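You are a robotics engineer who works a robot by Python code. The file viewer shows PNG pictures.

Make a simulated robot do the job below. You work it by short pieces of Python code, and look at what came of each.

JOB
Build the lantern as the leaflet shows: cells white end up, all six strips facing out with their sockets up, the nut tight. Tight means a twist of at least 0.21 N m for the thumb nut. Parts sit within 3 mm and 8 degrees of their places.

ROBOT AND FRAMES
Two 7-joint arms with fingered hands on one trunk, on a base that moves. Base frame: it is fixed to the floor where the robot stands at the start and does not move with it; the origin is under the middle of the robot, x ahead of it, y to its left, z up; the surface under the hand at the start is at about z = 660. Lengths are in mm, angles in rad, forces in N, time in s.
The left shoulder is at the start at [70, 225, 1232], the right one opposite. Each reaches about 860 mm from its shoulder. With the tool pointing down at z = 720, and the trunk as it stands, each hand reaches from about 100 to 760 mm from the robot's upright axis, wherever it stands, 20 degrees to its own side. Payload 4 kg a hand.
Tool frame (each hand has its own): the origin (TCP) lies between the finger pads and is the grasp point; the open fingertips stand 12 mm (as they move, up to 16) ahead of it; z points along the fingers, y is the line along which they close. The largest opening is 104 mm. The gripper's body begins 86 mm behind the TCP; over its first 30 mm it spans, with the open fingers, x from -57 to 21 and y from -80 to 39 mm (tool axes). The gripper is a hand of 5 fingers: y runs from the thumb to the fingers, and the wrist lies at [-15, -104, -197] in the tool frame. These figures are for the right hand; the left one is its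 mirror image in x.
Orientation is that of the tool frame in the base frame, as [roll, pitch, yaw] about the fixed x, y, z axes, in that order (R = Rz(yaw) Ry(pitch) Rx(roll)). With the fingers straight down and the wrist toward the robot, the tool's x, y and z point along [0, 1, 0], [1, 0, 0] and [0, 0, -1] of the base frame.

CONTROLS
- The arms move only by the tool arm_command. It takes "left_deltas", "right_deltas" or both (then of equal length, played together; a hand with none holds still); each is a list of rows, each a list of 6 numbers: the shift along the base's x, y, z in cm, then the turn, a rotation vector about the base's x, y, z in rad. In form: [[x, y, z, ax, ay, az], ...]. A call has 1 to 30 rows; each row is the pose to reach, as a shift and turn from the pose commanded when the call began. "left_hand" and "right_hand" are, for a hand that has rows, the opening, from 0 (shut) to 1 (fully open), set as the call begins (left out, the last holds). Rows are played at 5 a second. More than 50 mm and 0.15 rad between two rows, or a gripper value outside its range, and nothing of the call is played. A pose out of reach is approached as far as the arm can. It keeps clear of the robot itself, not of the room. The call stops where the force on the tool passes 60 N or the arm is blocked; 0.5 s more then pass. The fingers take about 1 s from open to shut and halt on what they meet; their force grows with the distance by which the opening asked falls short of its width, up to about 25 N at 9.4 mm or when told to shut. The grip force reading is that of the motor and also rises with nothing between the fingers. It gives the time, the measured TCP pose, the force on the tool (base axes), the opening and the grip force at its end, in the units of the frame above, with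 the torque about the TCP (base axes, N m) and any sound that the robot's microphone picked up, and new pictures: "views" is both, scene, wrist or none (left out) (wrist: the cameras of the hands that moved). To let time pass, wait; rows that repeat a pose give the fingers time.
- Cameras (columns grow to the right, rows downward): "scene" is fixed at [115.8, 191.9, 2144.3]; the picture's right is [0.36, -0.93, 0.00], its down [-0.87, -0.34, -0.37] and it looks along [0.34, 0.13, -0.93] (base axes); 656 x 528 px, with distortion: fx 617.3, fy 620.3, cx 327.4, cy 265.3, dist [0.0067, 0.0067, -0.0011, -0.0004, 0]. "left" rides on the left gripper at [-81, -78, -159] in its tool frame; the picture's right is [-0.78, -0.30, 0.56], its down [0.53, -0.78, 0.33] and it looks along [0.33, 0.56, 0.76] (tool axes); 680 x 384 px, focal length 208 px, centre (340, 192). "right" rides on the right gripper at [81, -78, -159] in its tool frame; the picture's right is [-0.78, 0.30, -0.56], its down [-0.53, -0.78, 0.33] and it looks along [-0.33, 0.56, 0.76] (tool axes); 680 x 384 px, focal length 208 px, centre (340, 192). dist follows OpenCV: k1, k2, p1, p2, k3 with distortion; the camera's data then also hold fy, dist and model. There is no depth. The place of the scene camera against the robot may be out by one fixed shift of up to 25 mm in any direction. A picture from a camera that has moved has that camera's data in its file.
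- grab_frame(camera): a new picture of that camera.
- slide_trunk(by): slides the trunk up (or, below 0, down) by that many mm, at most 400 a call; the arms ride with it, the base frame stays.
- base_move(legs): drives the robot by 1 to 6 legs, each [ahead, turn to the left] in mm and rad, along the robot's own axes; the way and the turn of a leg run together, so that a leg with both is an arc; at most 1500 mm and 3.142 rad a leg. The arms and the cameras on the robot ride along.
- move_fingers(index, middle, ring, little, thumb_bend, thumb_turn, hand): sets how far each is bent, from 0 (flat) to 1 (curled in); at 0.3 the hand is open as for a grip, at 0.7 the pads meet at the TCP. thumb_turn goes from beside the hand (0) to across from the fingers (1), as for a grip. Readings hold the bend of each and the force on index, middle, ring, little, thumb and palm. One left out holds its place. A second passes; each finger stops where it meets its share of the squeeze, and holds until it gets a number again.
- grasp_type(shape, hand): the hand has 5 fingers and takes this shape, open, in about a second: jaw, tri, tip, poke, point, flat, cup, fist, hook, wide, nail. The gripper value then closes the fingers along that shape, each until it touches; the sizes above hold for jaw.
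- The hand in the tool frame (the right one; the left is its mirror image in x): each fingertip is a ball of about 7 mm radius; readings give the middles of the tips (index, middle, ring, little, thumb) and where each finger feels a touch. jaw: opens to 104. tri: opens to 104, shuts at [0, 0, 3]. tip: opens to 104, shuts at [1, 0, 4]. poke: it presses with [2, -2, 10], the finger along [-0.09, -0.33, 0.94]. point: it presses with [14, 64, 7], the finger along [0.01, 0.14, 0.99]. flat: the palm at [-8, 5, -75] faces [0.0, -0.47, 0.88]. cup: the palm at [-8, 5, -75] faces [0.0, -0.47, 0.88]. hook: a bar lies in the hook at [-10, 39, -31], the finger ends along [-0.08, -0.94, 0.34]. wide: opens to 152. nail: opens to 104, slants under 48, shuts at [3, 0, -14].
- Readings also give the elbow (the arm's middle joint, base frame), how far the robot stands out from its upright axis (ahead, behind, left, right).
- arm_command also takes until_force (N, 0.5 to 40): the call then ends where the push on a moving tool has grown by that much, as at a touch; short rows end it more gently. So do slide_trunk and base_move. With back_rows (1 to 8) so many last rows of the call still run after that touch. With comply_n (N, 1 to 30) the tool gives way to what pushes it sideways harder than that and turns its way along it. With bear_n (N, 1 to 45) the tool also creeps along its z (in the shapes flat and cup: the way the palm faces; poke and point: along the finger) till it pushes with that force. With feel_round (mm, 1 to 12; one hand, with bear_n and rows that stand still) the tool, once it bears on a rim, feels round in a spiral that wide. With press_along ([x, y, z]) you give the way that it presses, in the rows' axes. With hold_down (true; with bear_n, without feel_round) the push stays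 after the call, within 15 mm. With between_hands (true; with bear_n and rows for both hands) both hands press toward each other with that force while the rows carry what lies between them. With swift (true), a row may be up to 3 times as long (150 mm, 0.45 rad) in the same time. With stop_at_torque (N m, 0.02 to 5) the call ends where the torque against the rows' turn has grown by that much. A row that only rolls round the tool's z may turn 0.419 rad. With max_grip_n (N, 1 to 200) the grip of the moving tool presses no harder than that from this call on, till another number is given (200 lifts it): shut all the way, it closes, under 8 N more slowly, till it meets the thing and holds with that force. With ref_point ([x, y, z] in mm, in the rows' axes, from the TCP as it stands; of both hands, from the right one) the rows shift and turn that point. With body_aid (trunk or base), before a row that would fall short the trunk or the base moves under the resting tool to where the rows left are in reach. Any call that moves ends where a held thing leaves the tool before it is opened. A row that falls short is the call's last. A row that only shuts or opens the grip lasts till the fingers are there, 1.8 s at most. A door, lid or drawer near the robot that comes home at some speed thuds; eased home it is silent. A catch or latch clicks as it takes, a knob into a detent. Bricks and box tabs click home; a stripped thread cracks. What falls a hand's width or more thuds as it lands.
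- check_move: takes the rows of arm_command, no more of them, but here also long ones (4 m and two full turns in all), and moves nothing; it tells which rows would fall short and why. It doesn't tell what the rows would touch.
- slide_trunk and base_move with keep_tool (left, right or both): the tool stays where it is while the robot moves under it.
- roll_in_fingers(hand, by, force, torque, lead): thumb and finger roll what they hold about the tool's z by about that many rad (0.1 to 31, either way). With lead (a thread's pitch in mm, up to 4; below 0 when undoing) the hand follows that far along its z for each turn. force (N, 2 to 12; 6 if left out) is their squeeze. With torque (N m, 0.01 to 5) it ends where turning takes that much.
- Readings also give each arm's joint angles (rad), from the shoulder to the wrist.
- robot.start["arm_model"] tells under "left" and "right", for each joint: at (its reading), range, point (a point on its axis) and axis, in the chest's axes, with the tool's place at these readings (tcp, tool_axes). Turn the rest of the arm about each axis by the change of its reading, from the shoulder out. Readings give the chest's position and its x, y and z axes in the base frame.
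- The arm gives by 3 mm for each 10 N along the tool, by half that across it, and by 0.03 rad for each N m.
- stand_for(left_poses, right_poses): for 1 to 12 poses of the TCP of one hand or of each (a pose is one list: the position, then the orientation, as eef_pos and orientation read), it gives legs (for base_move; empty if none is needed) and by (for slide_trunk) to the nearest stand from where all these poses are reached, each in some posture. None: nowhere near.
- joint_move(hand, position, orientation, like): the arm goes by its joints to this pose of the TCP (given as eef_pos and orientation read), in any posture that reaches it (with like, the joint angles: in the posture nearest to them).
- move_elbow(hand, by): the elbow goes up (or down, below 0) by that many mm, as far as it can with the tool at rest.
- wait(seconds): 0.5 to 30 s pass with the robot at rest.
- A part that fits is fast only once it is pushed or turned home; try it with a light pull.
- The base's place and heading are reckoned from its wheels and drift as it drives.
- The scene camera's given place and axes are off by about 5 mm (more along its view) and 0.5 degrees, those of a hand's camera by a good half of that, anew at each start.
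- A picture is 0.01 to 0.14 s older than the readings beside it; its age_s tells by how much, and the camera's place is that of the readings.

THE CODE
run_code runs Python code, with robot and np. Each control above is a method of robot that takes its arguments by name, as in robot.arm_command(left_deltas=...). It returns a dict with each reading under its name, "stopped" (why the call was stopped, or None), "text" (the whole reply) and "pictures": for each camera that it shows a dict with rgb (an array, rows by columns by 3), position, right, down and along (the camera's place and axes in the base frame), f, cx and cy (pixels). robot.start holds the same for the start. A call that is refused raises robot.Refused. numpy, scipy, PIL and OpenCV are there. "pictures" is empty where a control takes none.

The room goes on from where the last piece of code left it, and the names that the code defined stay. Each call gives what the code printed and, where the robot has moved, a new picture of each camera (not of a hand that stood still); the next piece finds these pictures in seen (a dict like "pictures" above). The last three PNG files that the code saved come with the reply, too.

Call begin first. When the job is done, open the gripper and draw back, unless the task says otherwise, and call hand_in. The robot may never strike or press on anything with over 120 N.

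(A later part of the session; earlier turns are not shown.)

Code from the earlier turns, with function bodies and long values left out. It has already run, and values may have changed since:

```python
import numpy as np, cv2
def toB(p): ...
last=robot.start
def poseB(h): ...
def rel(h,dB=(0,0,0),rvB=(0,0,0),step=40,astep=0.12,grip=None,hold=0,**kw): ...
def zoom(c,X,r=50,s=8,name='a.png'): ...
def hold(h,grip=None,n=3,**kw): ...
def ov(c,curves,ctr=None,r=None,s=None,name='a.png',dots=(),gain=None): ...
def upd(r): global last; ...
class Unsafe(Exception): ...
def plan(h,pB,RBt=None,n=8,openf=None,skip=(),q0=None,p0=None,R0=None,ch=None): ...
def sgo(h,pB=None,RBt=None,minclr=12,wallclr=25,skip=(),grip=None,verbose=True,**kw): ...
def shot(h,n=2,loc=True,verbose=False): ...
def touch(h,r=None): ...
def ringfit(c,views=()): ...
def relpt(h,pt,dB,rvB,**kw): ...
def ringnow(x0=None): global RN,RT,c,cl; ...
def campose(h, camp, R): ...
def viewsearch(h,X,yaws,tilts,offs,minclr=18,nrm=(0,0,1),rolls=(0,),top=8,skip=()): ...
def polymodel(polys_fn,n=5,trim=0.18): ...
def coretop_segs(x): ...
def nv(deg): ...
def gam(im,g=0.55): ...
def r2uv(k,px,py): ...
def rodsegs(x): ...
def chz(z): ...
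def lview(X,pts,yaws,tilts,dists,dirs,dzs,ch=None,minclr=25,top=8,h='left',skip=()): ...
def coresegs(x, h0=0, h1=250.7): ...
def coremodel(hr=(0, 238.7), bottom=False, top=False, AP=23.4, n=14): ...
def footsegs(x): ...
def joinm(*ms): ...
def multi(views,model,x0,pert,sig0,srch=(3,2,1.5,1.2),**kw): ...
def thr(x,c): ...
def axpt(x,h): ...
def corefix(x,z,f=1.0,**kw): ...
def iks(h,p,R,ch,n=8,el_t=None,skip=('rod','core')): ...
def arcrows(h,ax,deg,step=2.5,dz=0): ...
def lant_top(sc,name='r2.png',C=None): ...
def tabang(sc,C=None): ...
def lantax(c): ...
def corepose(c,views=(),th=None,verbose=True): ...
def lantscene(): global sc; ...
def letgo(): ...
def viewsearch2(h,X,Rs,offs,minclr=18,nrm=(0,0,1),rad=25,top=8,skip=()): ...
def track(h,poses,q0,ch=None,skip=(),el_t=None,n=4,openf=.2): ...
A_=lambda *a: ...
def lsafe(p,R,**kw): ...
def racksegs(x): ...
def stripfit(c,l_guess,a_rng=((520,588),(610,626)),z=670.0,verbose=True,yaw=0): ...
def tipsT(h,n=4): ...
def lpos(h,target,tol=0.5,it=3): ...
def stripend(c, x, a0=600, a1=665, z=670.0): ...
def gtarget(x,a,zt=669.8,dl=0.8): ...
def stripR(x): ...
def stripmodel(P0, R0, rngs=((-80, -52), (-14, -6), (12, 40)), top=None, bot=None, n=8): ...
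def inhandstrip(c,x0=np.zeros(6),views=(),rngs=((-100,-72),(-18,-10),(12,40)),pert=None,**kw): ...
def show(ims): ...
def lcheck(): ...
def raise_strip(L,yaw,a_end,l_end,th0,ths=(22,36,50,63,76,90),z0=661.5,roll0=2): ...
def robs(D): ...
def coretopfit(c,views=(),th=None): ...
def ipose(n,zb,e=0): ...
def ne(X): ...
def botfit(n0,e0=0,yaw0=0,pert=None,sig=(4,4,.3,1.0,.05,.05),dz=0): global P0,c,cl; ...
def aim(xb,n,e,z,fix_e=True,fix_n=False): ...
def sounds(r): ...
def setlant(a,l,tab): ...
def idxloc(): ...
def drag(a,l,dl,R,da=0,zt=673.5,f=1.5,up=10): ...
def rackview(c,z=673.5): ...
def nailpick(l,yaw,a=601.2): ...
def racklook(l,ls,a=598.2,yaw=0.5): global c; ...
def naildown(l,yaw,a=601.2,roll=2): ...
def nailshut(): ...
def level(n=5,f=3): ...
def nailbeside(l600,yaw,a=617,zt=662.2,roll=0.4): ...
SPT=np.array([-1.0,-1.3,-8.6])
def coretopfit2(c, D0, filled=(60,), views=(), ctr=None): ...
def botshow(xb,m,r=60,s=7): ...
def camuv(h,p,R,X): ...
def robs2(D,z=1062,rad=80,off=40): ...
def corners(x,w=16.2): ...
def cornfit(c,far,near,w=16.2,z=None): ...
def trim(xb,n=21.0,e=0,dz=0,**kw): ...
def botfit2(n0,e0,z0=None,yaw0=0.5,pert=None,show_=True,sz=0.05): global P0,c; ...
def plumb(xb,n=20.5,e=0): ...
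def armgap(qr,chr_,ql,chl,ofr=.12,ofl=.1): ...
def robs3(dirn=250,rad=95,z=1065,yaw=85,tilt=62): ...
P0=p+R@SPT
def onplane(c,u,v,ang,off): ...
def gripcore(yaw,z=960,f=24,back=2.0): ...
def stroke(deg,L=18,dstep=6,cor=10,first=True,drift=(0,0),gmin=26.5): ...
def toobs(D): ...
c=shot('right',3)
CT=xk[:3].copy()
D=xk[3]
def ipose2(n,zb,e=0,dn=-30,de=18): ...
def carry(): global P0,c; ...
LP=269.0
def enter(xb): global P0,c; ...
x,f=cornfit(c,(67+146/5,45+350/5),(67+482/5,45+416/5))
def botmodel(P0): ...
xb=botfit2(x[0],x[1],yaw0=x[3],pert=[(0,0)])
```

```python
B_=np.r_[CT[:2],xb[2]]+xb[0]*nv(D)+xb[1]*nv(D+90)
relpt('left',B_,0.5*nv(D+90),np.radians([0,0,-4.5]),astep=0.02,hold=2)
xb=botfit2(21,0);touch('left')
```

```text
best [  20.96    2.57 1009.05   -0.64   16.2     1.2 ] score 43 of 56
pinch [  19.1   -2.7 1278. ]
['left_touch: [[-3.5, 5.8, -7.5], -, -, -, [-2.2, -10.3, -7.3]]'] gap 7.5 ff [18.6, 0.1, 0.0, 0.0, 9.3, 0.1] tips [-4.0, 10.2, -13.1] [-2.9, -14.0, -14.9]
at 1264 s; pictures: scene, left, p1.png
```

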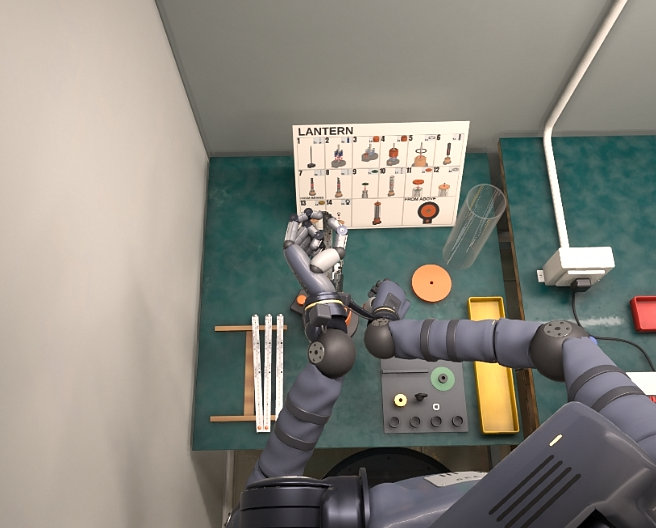

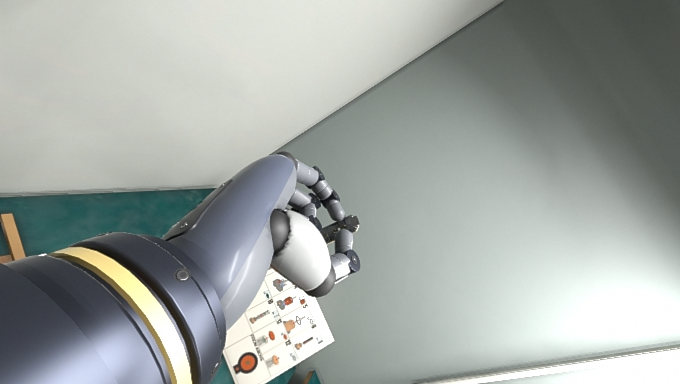

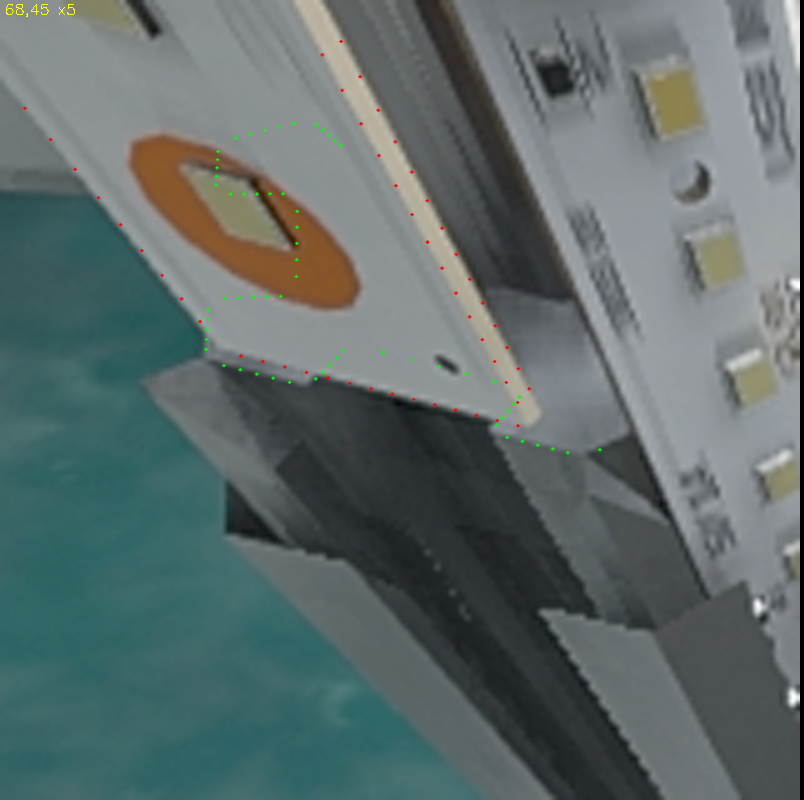

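```python
def settle(xb,n=21.1,e=0.0,it=4,tol=0.8):
    for k in range(it):
        if abs(xb[0]-n)<tol and abs(xb[1]-e)<tol:return xb,True
        g=0.8;trim(xb,xb[0]+g*(n-xb[0]),xb[1]+g*(e-xb[1]));xb=botfit2(n,e,show_=False)
        if abs(xb[0]-n)>3 or abs(xb[1]-e)>3.5:return xb,False
    return xb,abs(xb[0]-n)<tol and abs(xb[1]-e)<tol
xb,ok=settle(xb);print(ok)
if ok:
    r=upd(robot.slide_trunk(by=-10.0,until_force=1.5,keep_tool='right'));print(r['stopped'],toB(r['left_ft_force']).round(1));touch('left')
xb=botfit2(21,0)
```

```text
best [  21.89   -0.08 1008.77   -0.63   16.2     1.2 ] score 49 of 56
pinch [  18.5   -4.4 1277.8]
True
None [-1.  -0.1  0. ]
['left_touch: [[-3.1, 5.8, -7.9], -, -, -, [-1.6, -9.8, -6.7]]'] gap 7.5 ff [18.3, 0.0, 0.1, 0.0, 9.2, 0.1] tips [-4.0, 10.2, -13.1] [-2.9, -14.0, -14.9]
best [ 21.52  -0.12 998.64  -0.47  16.2    1.2 ] score 49 of 56
pinch [  19.6   -4.1 1267.6]
at 1267 s; pictures: scene, left, p2.png
```

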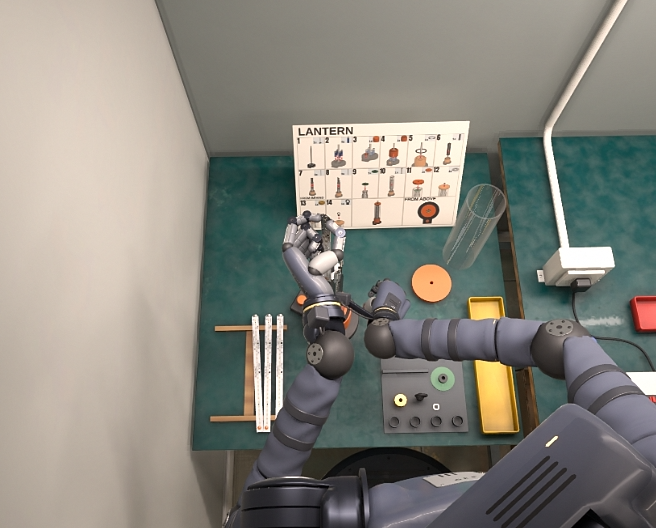

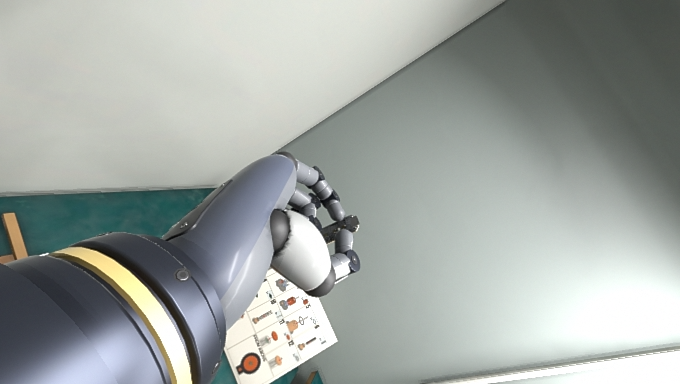

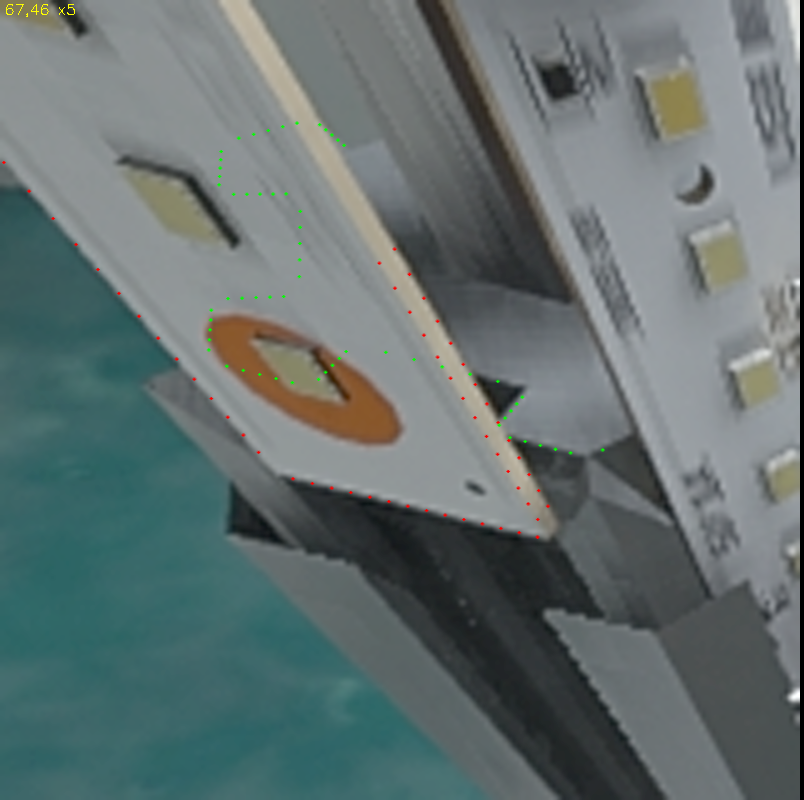

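```python
def tdown(by,f=1.5):
    r=upd(robot.slide_trunk(by=-float(by),until_force=f,keep_tool='right'));p,R=poseB('left');print(r['stopped'],toB(r['left_ft_force']).round(1),ne(p+R@SPT));sounds(r);return r
trim(xb,20.8,0)
r=tdown(14)
if not r['stopped']:
    plumb([20.5,0],20.3,-0.3);r=tdown(20);touch('left')
c=shot('right',2);show([gam(zoom(c,np.r_[CT[:2],990]+18*nv(D),r=80,s=5,name=None))])
```

```text
None [-0.4  0.6 -0.8] [  19.2   -3.9 1254.5]
None [-0.2 -0.9 -0.7] [  19.4   -0.8 1235. ]
['left_touch: [[-2.1, 5.8, -8.1], -, -, -, [0.2, -8.8, -6.7]]'] gap 7.7 ff [19.0, 0.1, 0.0, 0.0, 9.2, 0.0] tips [-2.7, 9.5, -12.9] [-2.9, -14.0, -14.9]
at 1272 s; pictures: scene, left, p3.png
```

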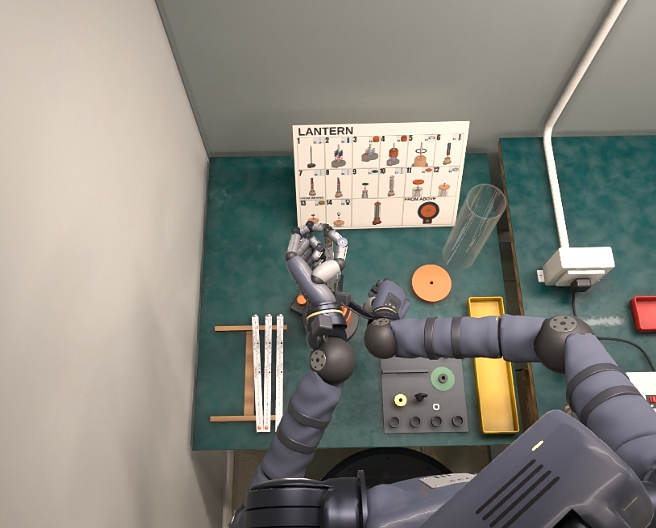

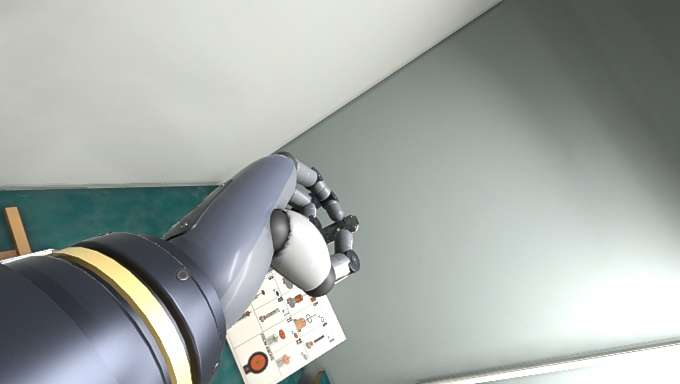

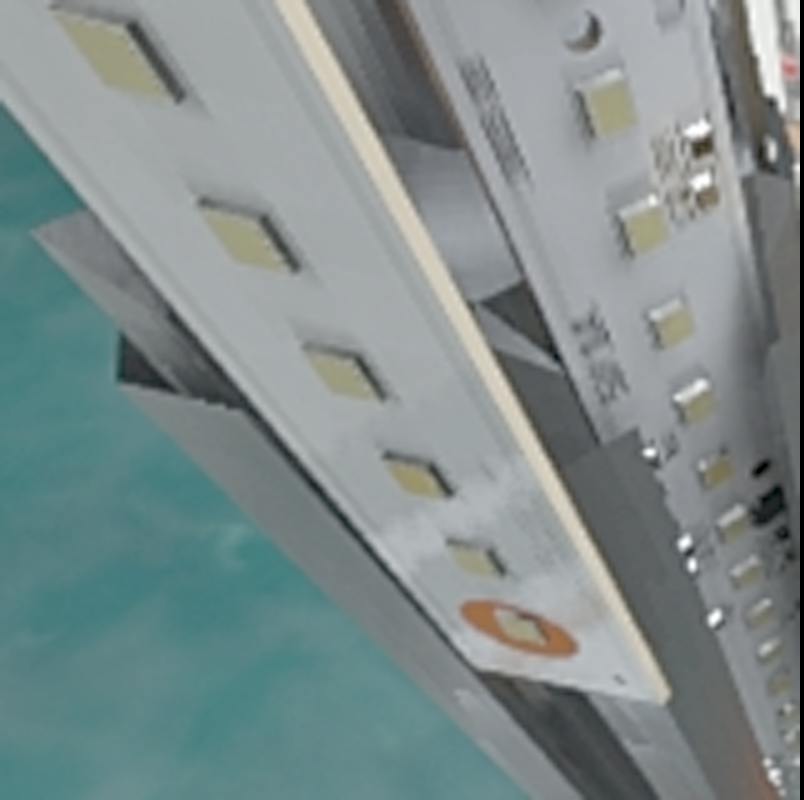

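```python
xb=botfit2(25,4,pert=[(dn,de) for dn in(-1.5,0,1.5) for de in(-3,0,3)],show_=False)
r=upd(robot.slide_trunk(by=42.0,until_force=2.0,keep_tool='right'));print(r['stopped']);touch('left')
xb=botfit2(25,4,pert=[(dn,de) for dn in(-4,-2,0,2,4) for de in(-4,-2,0,2,4)])
```

```text
best [ 26.17   7.6  966.01   2.78  16.2    1.2 ] score 35 of 56
pinch [  19.4   -0.8 1235. ]
None
['left_touch: [[-3.1, 7.1, -7.2], -, -, -, [0.1, -9.2, -7.3]]'] gap 7.1 ff [19.0, 0.1, 0.0, 0.0, 8.7, 0.0] tips [-2.9, 11.9, -11.3] [-2.0, -13.8, -15.5]
best [  27.43    1.27 1008.11   -1.65   16.2     1.2 ] score 29 of 56
pinch [  19.    -0.8 1277.1]
at 1275 s; pictures: scene, left, p4.png
```

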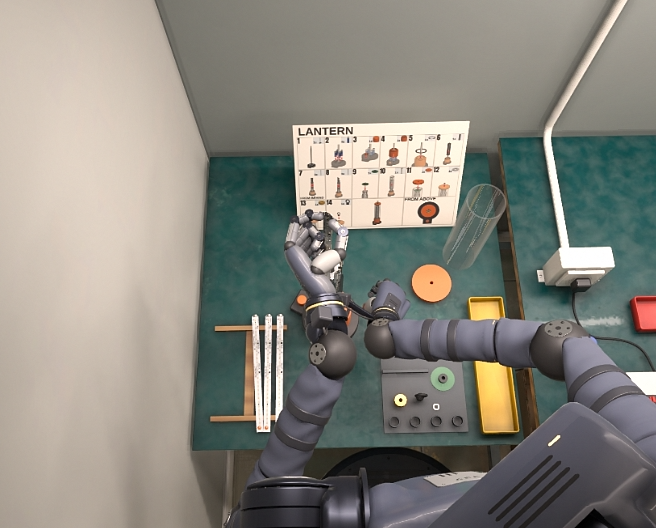

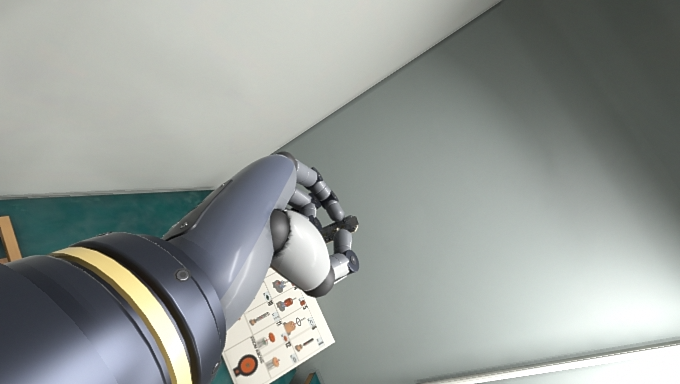

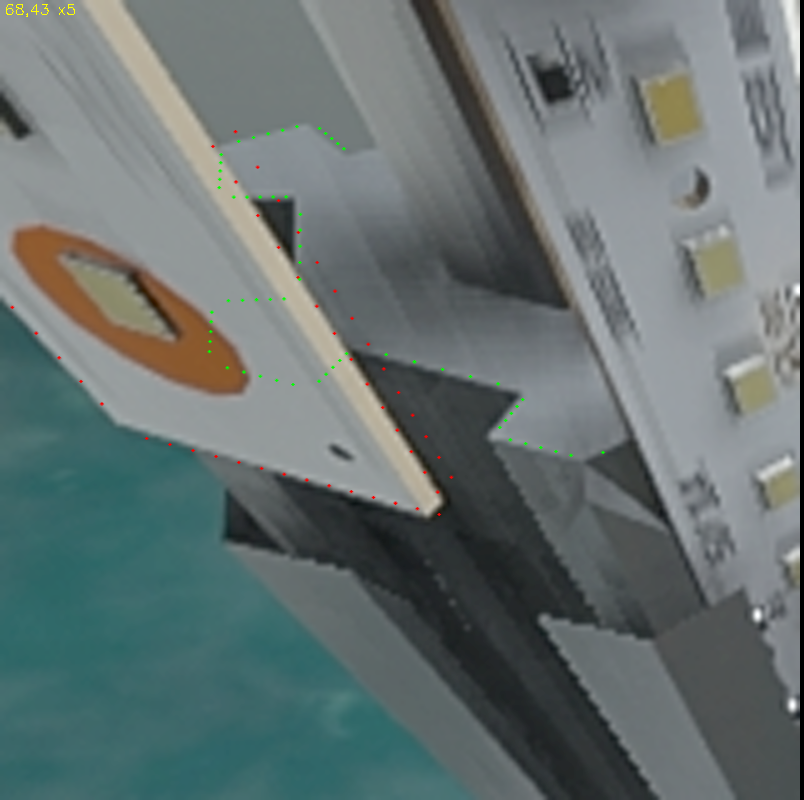

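```python
x,f=cornfit(c,(68+116/5,43+423/5),(68+430/5,43+517/5),z=P0[2]-LP);print(x)
relpt('left',P0,[0,0,0],np.cross([0,0,-1.],(0-x[1])*nv(D+90)+(22.5-x[0])*nv(D))/LP,astep=0.01,hold=2)
xb=botfit2(22.5,0,pert=[(dn,de) for dn in(-4,-2,0,2,4) for de in(-4,-2,0,2,4)]);touch('left')
```

```text
[  27.34    0.26 1008.09   -4.61]
best [  23.09    1.9  1007.66   -5.15   16.2     1.2 ] score 45 of 56
pinch [  21.4    0.7 1276.7]
['left_touch: [[-2.5, 7.8, -7.8], -, -, -, [-0.3, -9.0, -7.4]]'] gap 7.1 ff [18.9, 0.0, 0.0, 0.0, 8.7, 0.0] tips [-2.9, 11.9, -11.3] [-2.0, -13.8, -15.5]
at 1276 s; pictures: scene, p5.png
```

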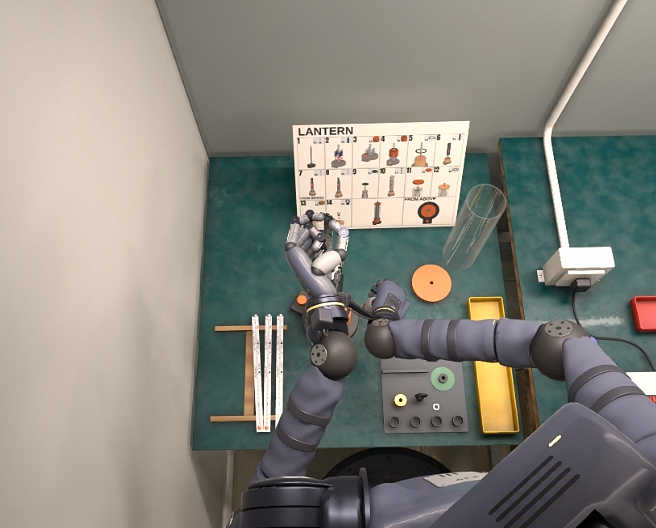

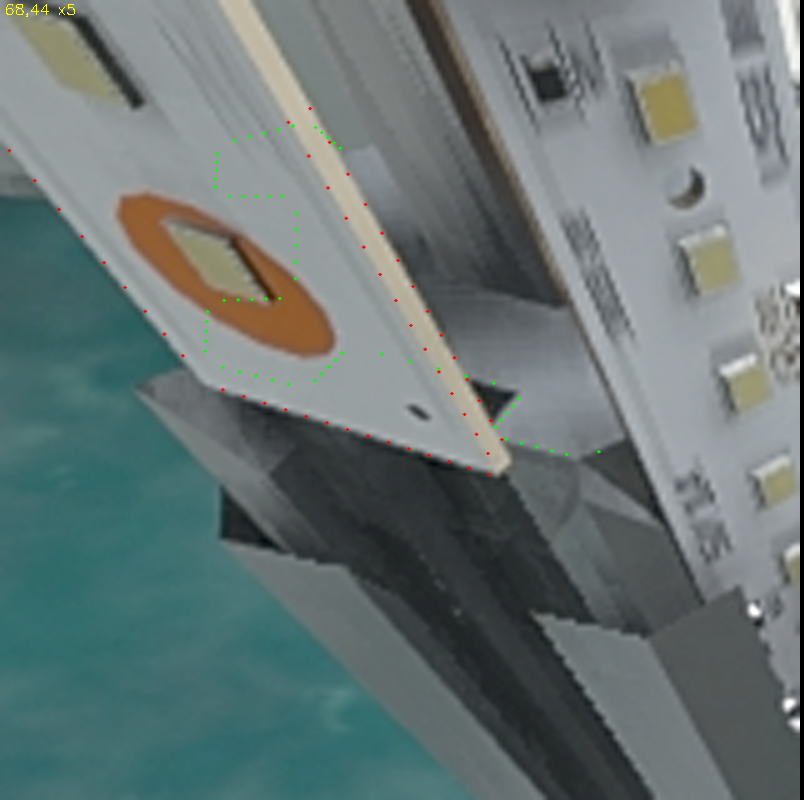

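```python
B_=np.r_[CT[:2],xb[2]]+xb[0]*nv(D)+xb[1]*nv(D+90)
relpt('left',B_,-1.6*nv(D+90)-1.0*nv(D),np.radians([0,0,3.0]),astep=0.02,hold=2)
xb=botfit2(22,0,yaw0=-1,show_=False)
xb,ok=settle(xb,n=21.8,tol=1.0);print(ok)
if ok:
    r=tdown(9)
    xb=botfit2(21.5,0,show_=False)
    if not r['stopped']:
        r=rel('left',-7*nv(D)-xb[1]*nv(D+90),step=1.5,until_force=1.5,hold=1);print(r['stopped']);touch('left')
xb=botfit2(20,0)
```

```text
best [  21.42   -1.38 1007.38   -1.97   16.2     1.2 ] score 52 of 56
pinch [  17.7   -0.5 1276.4]
best [  20.22   -2.62 1008.18   -0.45   16.2     1.2 ] score 38 of 56
pinch [  18.8    0.5 1277.2]
best [  22.61    1.45 1007.48   -2.21   16.2     1.2 ] score 52 of 56
pinch [  19.6    2.4 1276.5]
best [  22.4     1.08 1007.28   -2.19   16.2     1.2 ] score 52 of 56
pinch [  19.4    2.1 1276.3]
best [  21.95   -0.24 1007.17   -2.45   16.2     1.2 ] score 51 of 56
pinch [  18.8   -0.1 1276.2]
True
None [ 0.5 -0.7 -0.1] [  19.1   -0.1 1267.7]
best [ 21.65   0.46 998.68  -2.52  16.2    1.2 ] score 51 of 56
pinch [  19.1   -0.1 1267.7]
None
['left_touch: [[-4.2, 7.3, -6.7], -, -, -, [-1.8, -9.6, -7.2]]'] gap 7.5 ff [24.8, 0.0, 0.1, 0.1, 9.6, 0.0] tips [-4.7, 11.9, -12.8] [-2.5, -13.5, -14.5]
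best [ 19.82  -1.31 998.62  -0.37  16.2    1.2 ] score 50 of 56
pinch [  12.8    0.2 1267.6]
at 1283 s; pictures: scene, left, p6.png
```

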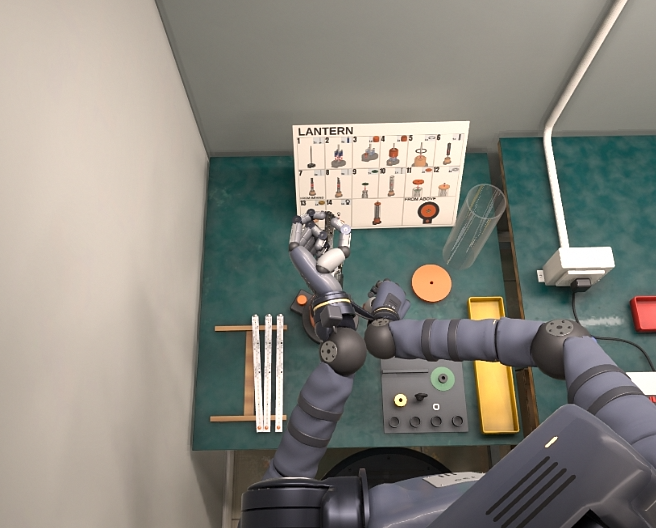

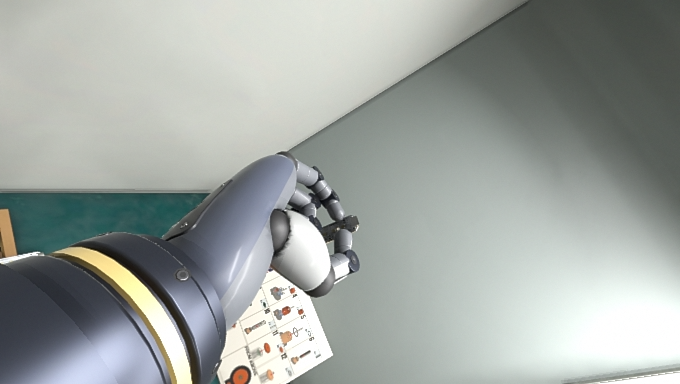

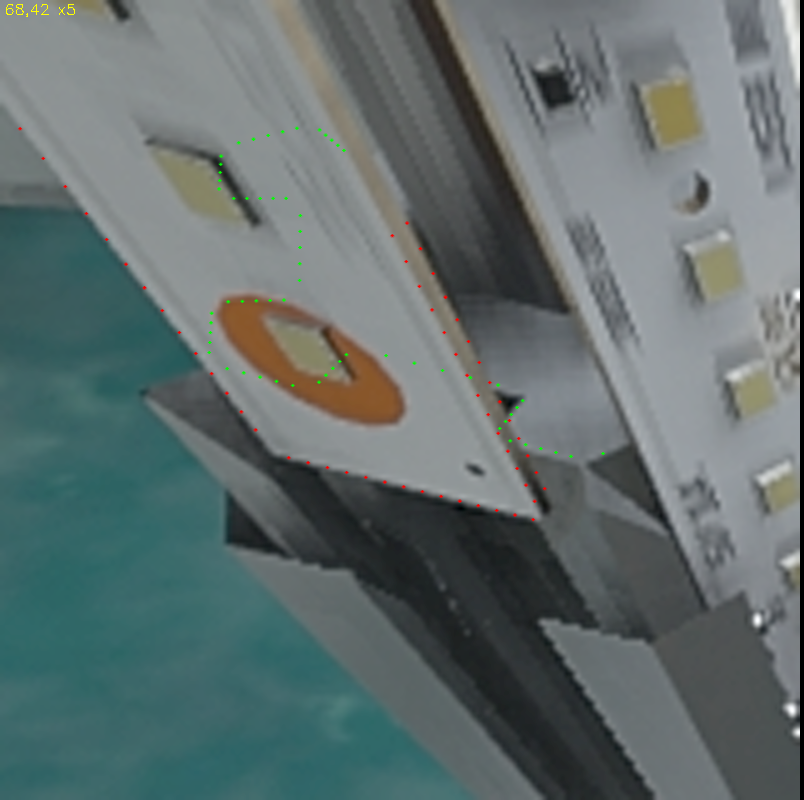

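```python
r=tdown(16);touch('left')
c=shot('right',2);show([gam(zoom(c,np.r_[CT[:2],990]+18*nv(D),r=80,s=5,name=None))])
```

```text
None [-0.1  0.  -1. ] [  11.1   -0.7 1251.9]
['left_touch: [[-5.2, 6.4, -7.1], -, -, -, [-1.8, -8.2, -6.6]]'] gap 7.5 ff [24.4, 0.0, 0.1, 0.0, 9.6, 0.0] tips [-4.7, 11.9, -12.8] [-2.5, -13.5, -14.5]
at 1284 s; pictures: scene, left, p0.png
```

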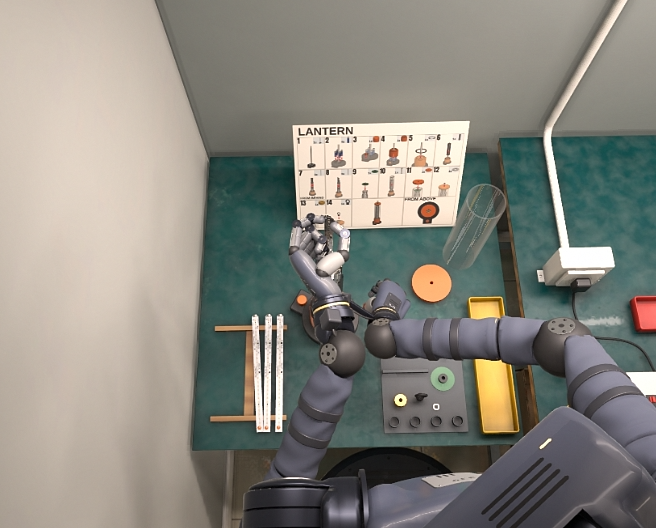

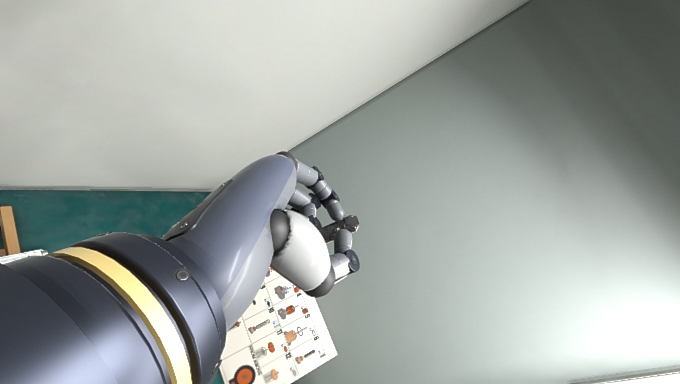

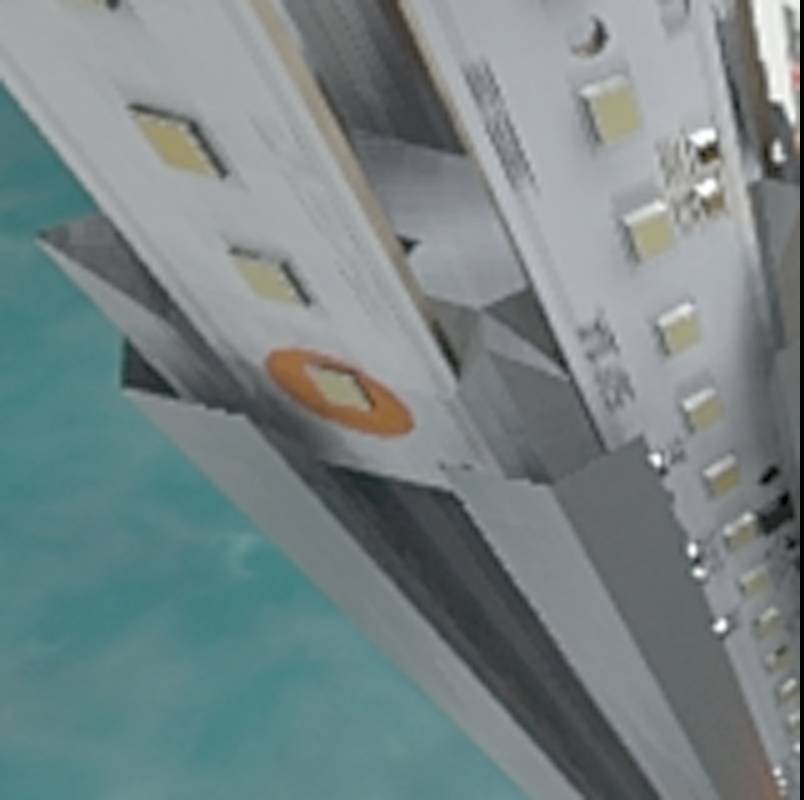

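```python
def finish1():
    global c,P0
    p,R=poseB('left');pn=ne(p+R@SPT)
    rel('left',(19.6-pn[0])*nv(D)-pn[1]*nv(D+90)*0.7,step=2,until_force=2,hold=1)
    r=tdown(20)
    if r['stopped']:raise Unsafe('touch')
    p_,R_=robs3(D+85,110,1075,D-60,57);q,e,el,w=plan('right',p_,R_,openf=.12)
    g=[armgap(q,None,last['left_joint angles'],chz(last['chest position'][2]-dz))[0] for dz in(0,110,170,220)];print('gaps',g)
    if min(g)<30:raise Unsafe('arms')
    sgo('right',p_,R_,minclr=15,step=20,astep=0.08,until_force=4)
    p,R=poseB('left');pn=ne(p+R@SPT)
    if abs(pn[0]-19.6)>1.2 or abs(pn[1])>1.2:rel('left',(19.6-pn[0])*nv(D)-pn[1]*nv(D+90),step=2,until_force=2,hold=1)
    p,R=poseB('left');P0=p+R@SPT;r=tdown(P0[2]-(1038.8-285+LP+3),2.5);touch('left')
    c=shot('right',2);show([gam(zoom(c,np.r_[CT[:2],1025]+18*nv(D+20),r=90,s=5,name=None))])
finish1()
```

```text
None [-0.6 -0.1  0.8] [  19.2    2.8 1232.2]
gaps [126, 66, 59, 79]
right [645.   60.7 895.6] elb [ 436. -298. 1229.] [(33, 'core', 34), (54, 'rod', 34)]
  >> stopped: the force on the tool changed by as much as was asked; the commanded pose is now the measured one
the force on the tool changed by as much as was asked; the commanded pose is now the measured one [-0.3  0.2 -0.1] [  23.1   -0.6 1111.6]
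['left_touch: [[-5.5, 5.7, -8.3], -, -, -, [-2.2, -8.8, -6.2]]'] gap 8.0 ff [19.2, 0.0, 0.0, 0.0, 9.2, 0.1] tips [-4.7, 11.9, -12.8] [-2.9, -14.8, -13.8]
at 1299 s; pictures: scene, right, left, p1.png
```

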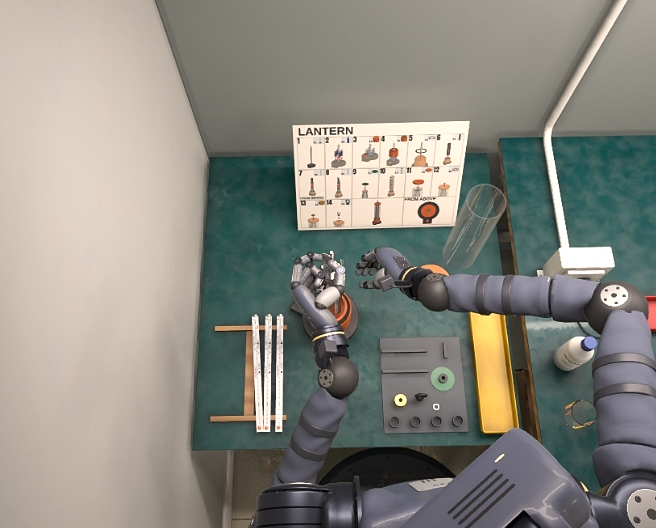

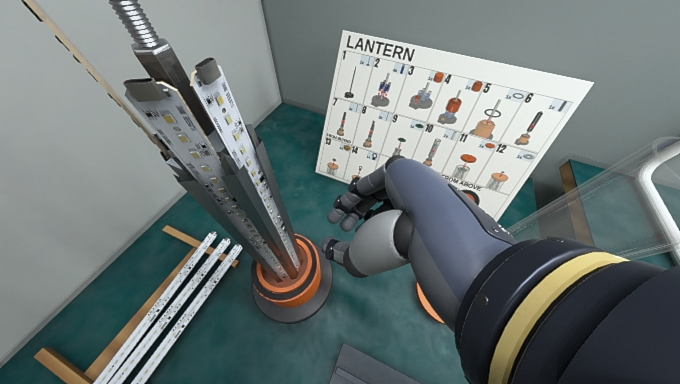

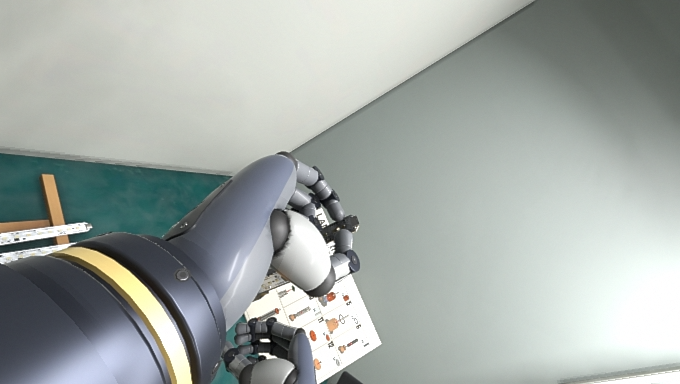

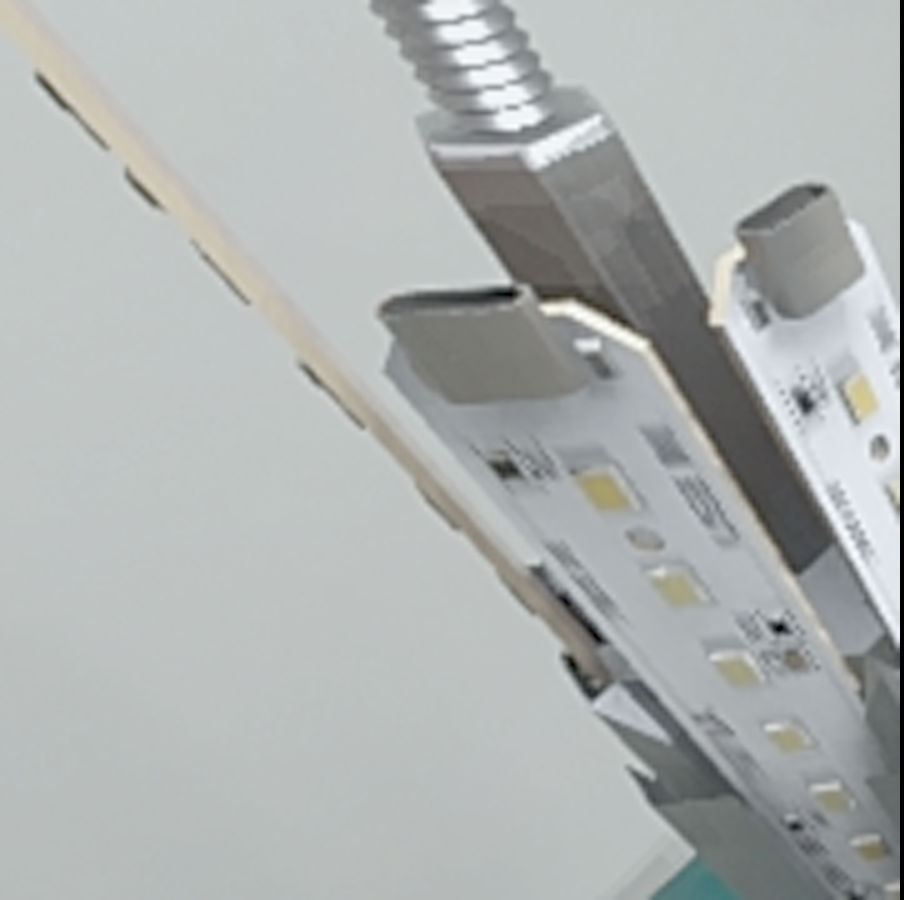

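```python
r=rel('left',-3.3*nv(D)+[0,0,1.5],step=1.5,until_force=2,hold=1);p,R=poseB('left');P0=p+R@SPT;print(ne(P0))
r=tdown(P0[2]-(1038.8-285+LP+3),2.5);touch('left')
c=shot('right',2);show([gam(zoom(c,np.r_[CT[:2],1025]+18*nv(D+20),r=90,s=5,name=None))])
```

```text
>> stopped in row 2 (left hand): the force on the tool changed by as much as was asked; the commanded pose now lies on the row's line, as far along as the tool got
[  20.    -0.1 1111.1]
  >> stopped: the force on the tool changed by as much as was asked; the commanded pose is now the measured one
the force on the tool changed by as much as was asked; the commanded pose is now the measured one [-0.7 -0.3  0.9] [  20.9   -0.6 1070. ]
['left_touch: [[-5.1, 5.8, -7.0], -, -, -, [-1.2, -8.9, -7.1]]'] gap 7.2 ff [20.3, 0.0, 0.0, 0.1, 8.6, 0.1] tips [-3.5, 9.1, -13.6] [-2.9, -14.8, -13.8]
at 1304 s; pictures: scene, left, p2.png
```

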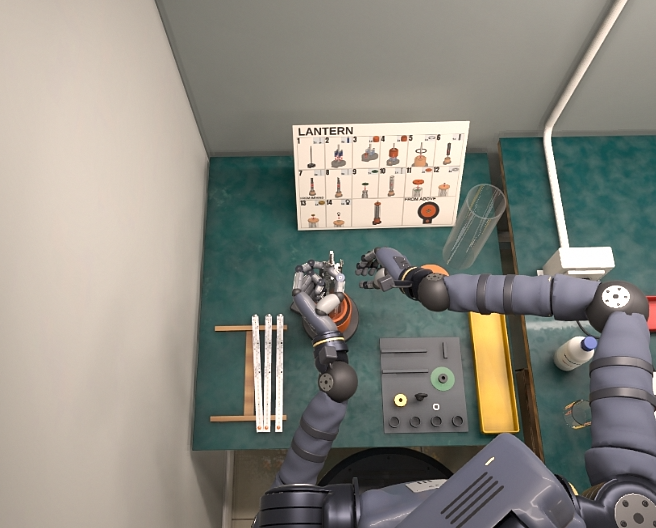

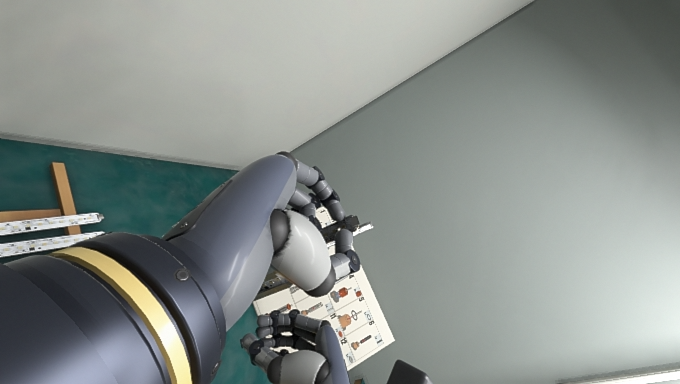

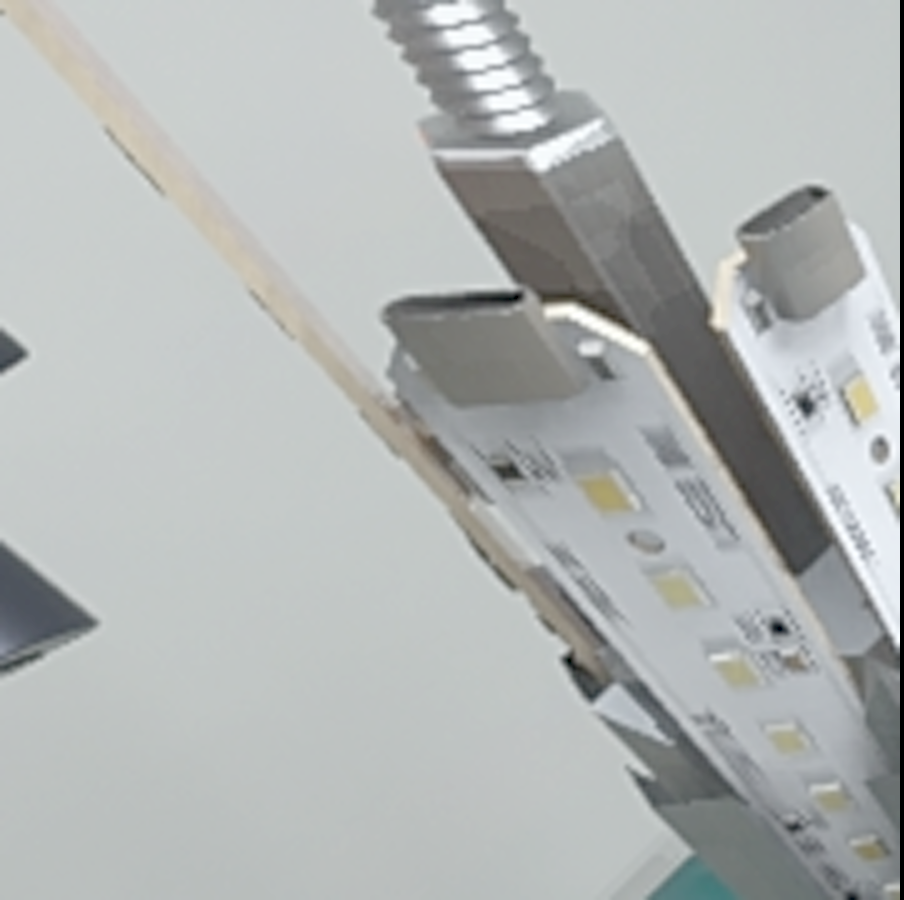

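```python
for k in range(3):
    p,R=poseB('left');P0=p+R@SPT;dz=P0[2]-(1038.8-285+LP+3)
    if dz<1.5:break
    r=tdown(dz,3.0);touch('left')
    if toB(r['left_ft_force'])[2]>2:break
c=shot('right',2);show([gam(zoom(c,np.r_[CT[:2],1025]+18*nv(D+20),r=90,s=5,name=None))])
```

```text
>> stopped: the force on the tool changed by as much as was asked; the commanded pose is now the measured one
the force on the tool changed by as much as was asked; the commanded pose is now the measured one [-1.  -0.6 -0.5] [  20.6   -0.2 1054.9]
['left_touch: [[-4.6, 6.3, -6.7], -, -, -, [-2.1, -9.0, -8.0]]'] gap 7.2 ff [20.3, 0.0, 0.0, 0.0, 8.7, 0.0] tips [-3.5, 9.1, -13.6] [-2.9, -14.8, -13.8]
  >> stopped: the force on the tool changed by as much as was asked; the commanded pose is now the measured one
the force on the tool changed by as much as was asked; the commanded pose is now the measured one [-0.7 -0.4  0.6] [  20.8   -0.4 1041.1]
['left_touch: [[-5.5, 5.8, -6.9], -, -, -, [-1.9, -9.5, -6.5]]'] gap 7.2 ff [20.2, 0.0, 0.0, 0.0, 8.7, 0.0] tips [-3.5, 9.1, -13.6] [-2.9, -14.8, -13.8]
  >> stopped: the force on the tool changed by as much as was asked; the commanded pose is now the measured one
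the force on the tool changed by as much as was asked; the commanded pose is now the measured one [-1.2  0.5 -0.9] [  20.1   -1.1 1028.3]
['left_touch: [[-4.7, 5.6, -7.5], -, -, -, [-0.9, -8.9, -7.3]]'] gap 7.2 ff [20.2, 0.0, 0.0, 0.0, 8.7, 0.1] tips [-3.5, 9.1, -13.6] [-2.9, -14.8, -13.8]
at 1309 s; pictures: scene, left, p3.png
```

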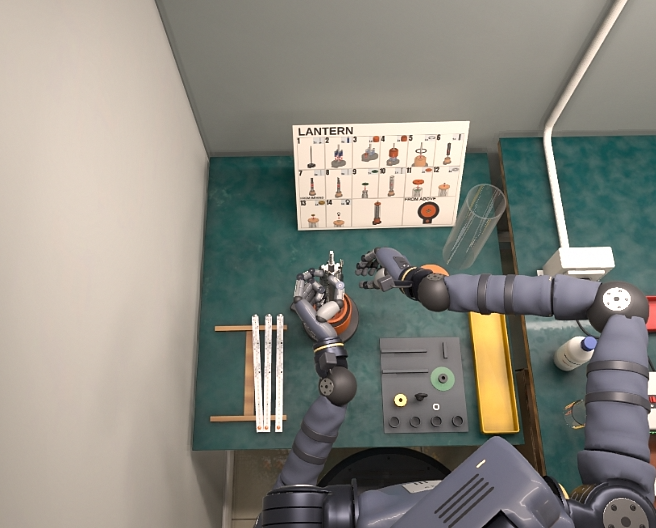

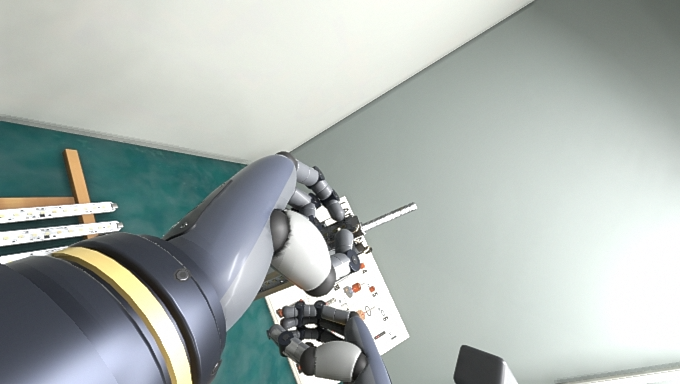

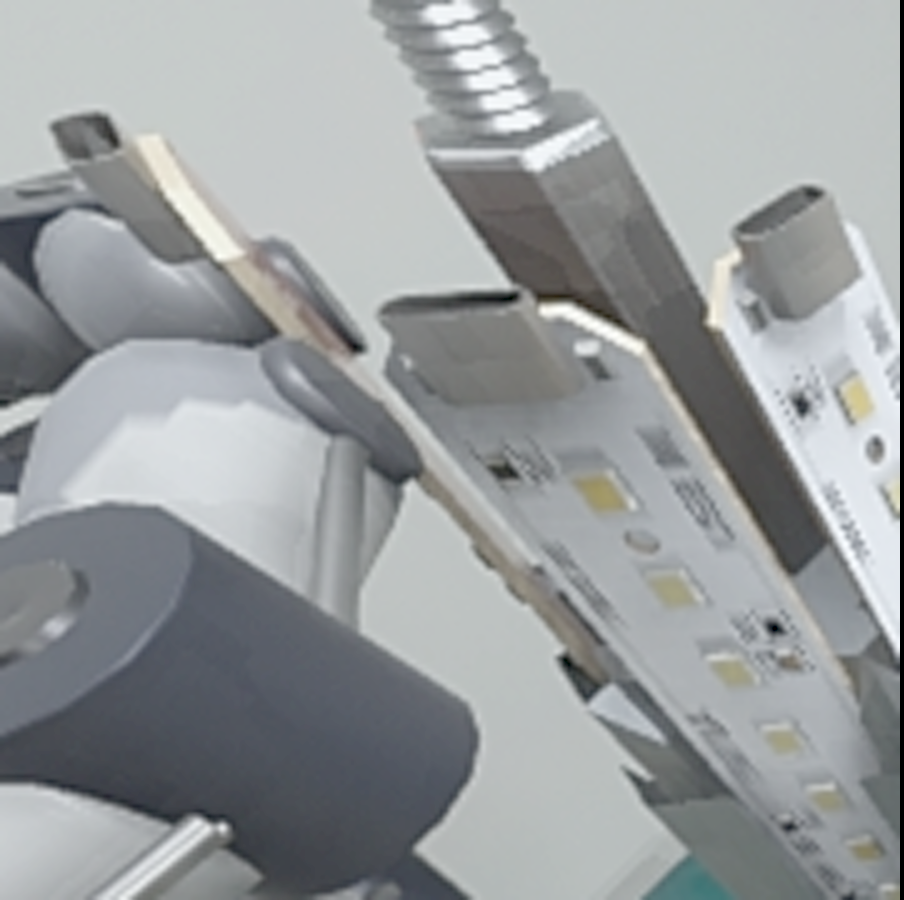

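```python
def finish2():
    global c
    r=rel('left',[0,0,-8],step=1,until_force=3.0,hold=1);print(r['stopped'],toB(r['left_ft_force']).round(1));touch('left')
    p,R=poseB('left');print(ne(p+R@SPT),'seat',1038.8-285+LP)
    r=hold('left',0.16,n=5);touch('left');sounds(r)
    r=rel('left',12*nv(D),step=2,until_force=2);print(r['stopped']);touch('left')
    r=rel('left',35*nv(D),step=10,until_force=3);print(r['stopped'])
    c=shot('right',2)
    cv=[]
    for o in(0,60,120):
        n_,e_=nv(D+o),nv(D+o+90);C=np.r_[CT[:2],0]+19.7*n_
        cv.append(np.array([C+s*e_+[0,0,z] for s,z in((-8.1,1015),(-8.1,1034),(-5,1037.4),(5,1037.4),(8.1,1034),(8.1,1015))]))
    show([ov(c,cv,ctr=np.r_[CT[:2],1025]+10*nv(D+50),r=90,s=5,name=None,gain=0.7)])
finish2()
```

```text
>> stopped in row 9 (left hand): the force on the tool changed by as much as was asked; the commanded pose now lies on the row's line, as far along as the tool got
stopped in row 9 (left hand): the force on the tool changed by as much as was asked; the commanded pose now lies on the row's line, as far along as the tool got [-0.3  0.6  0.2]
['left_touch: [[-5.7, 6.4, -7.2], -, -, -, [-2.8, -8.8, -7.0]]'] gap 7.2 ff [20.0, 0.0, 0.1, 0.0, 8.2, 0.0] tips [-3.5, 9.1, -13.6] [-2.9, -14.8, -13.8]
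[  21.2   -0.8 1021.6] seat 1022.8
[] gap 17.4 ff [0.0, 0.0, 0.1, 0.0, 0.0, 0.1] tips [-3.1, 16.3, -13.7] [-2.4, -15.3, -14.7]
None
[] gap 17.3 ff [0.1, 0.1, 0.1, 0.0, 0.1, 0.0] tips [-3.1, 16.3, -13.7] [-2.4, -15.3, -14.7]
None
at 1317 s; pictures: scene, left, p4.png
```

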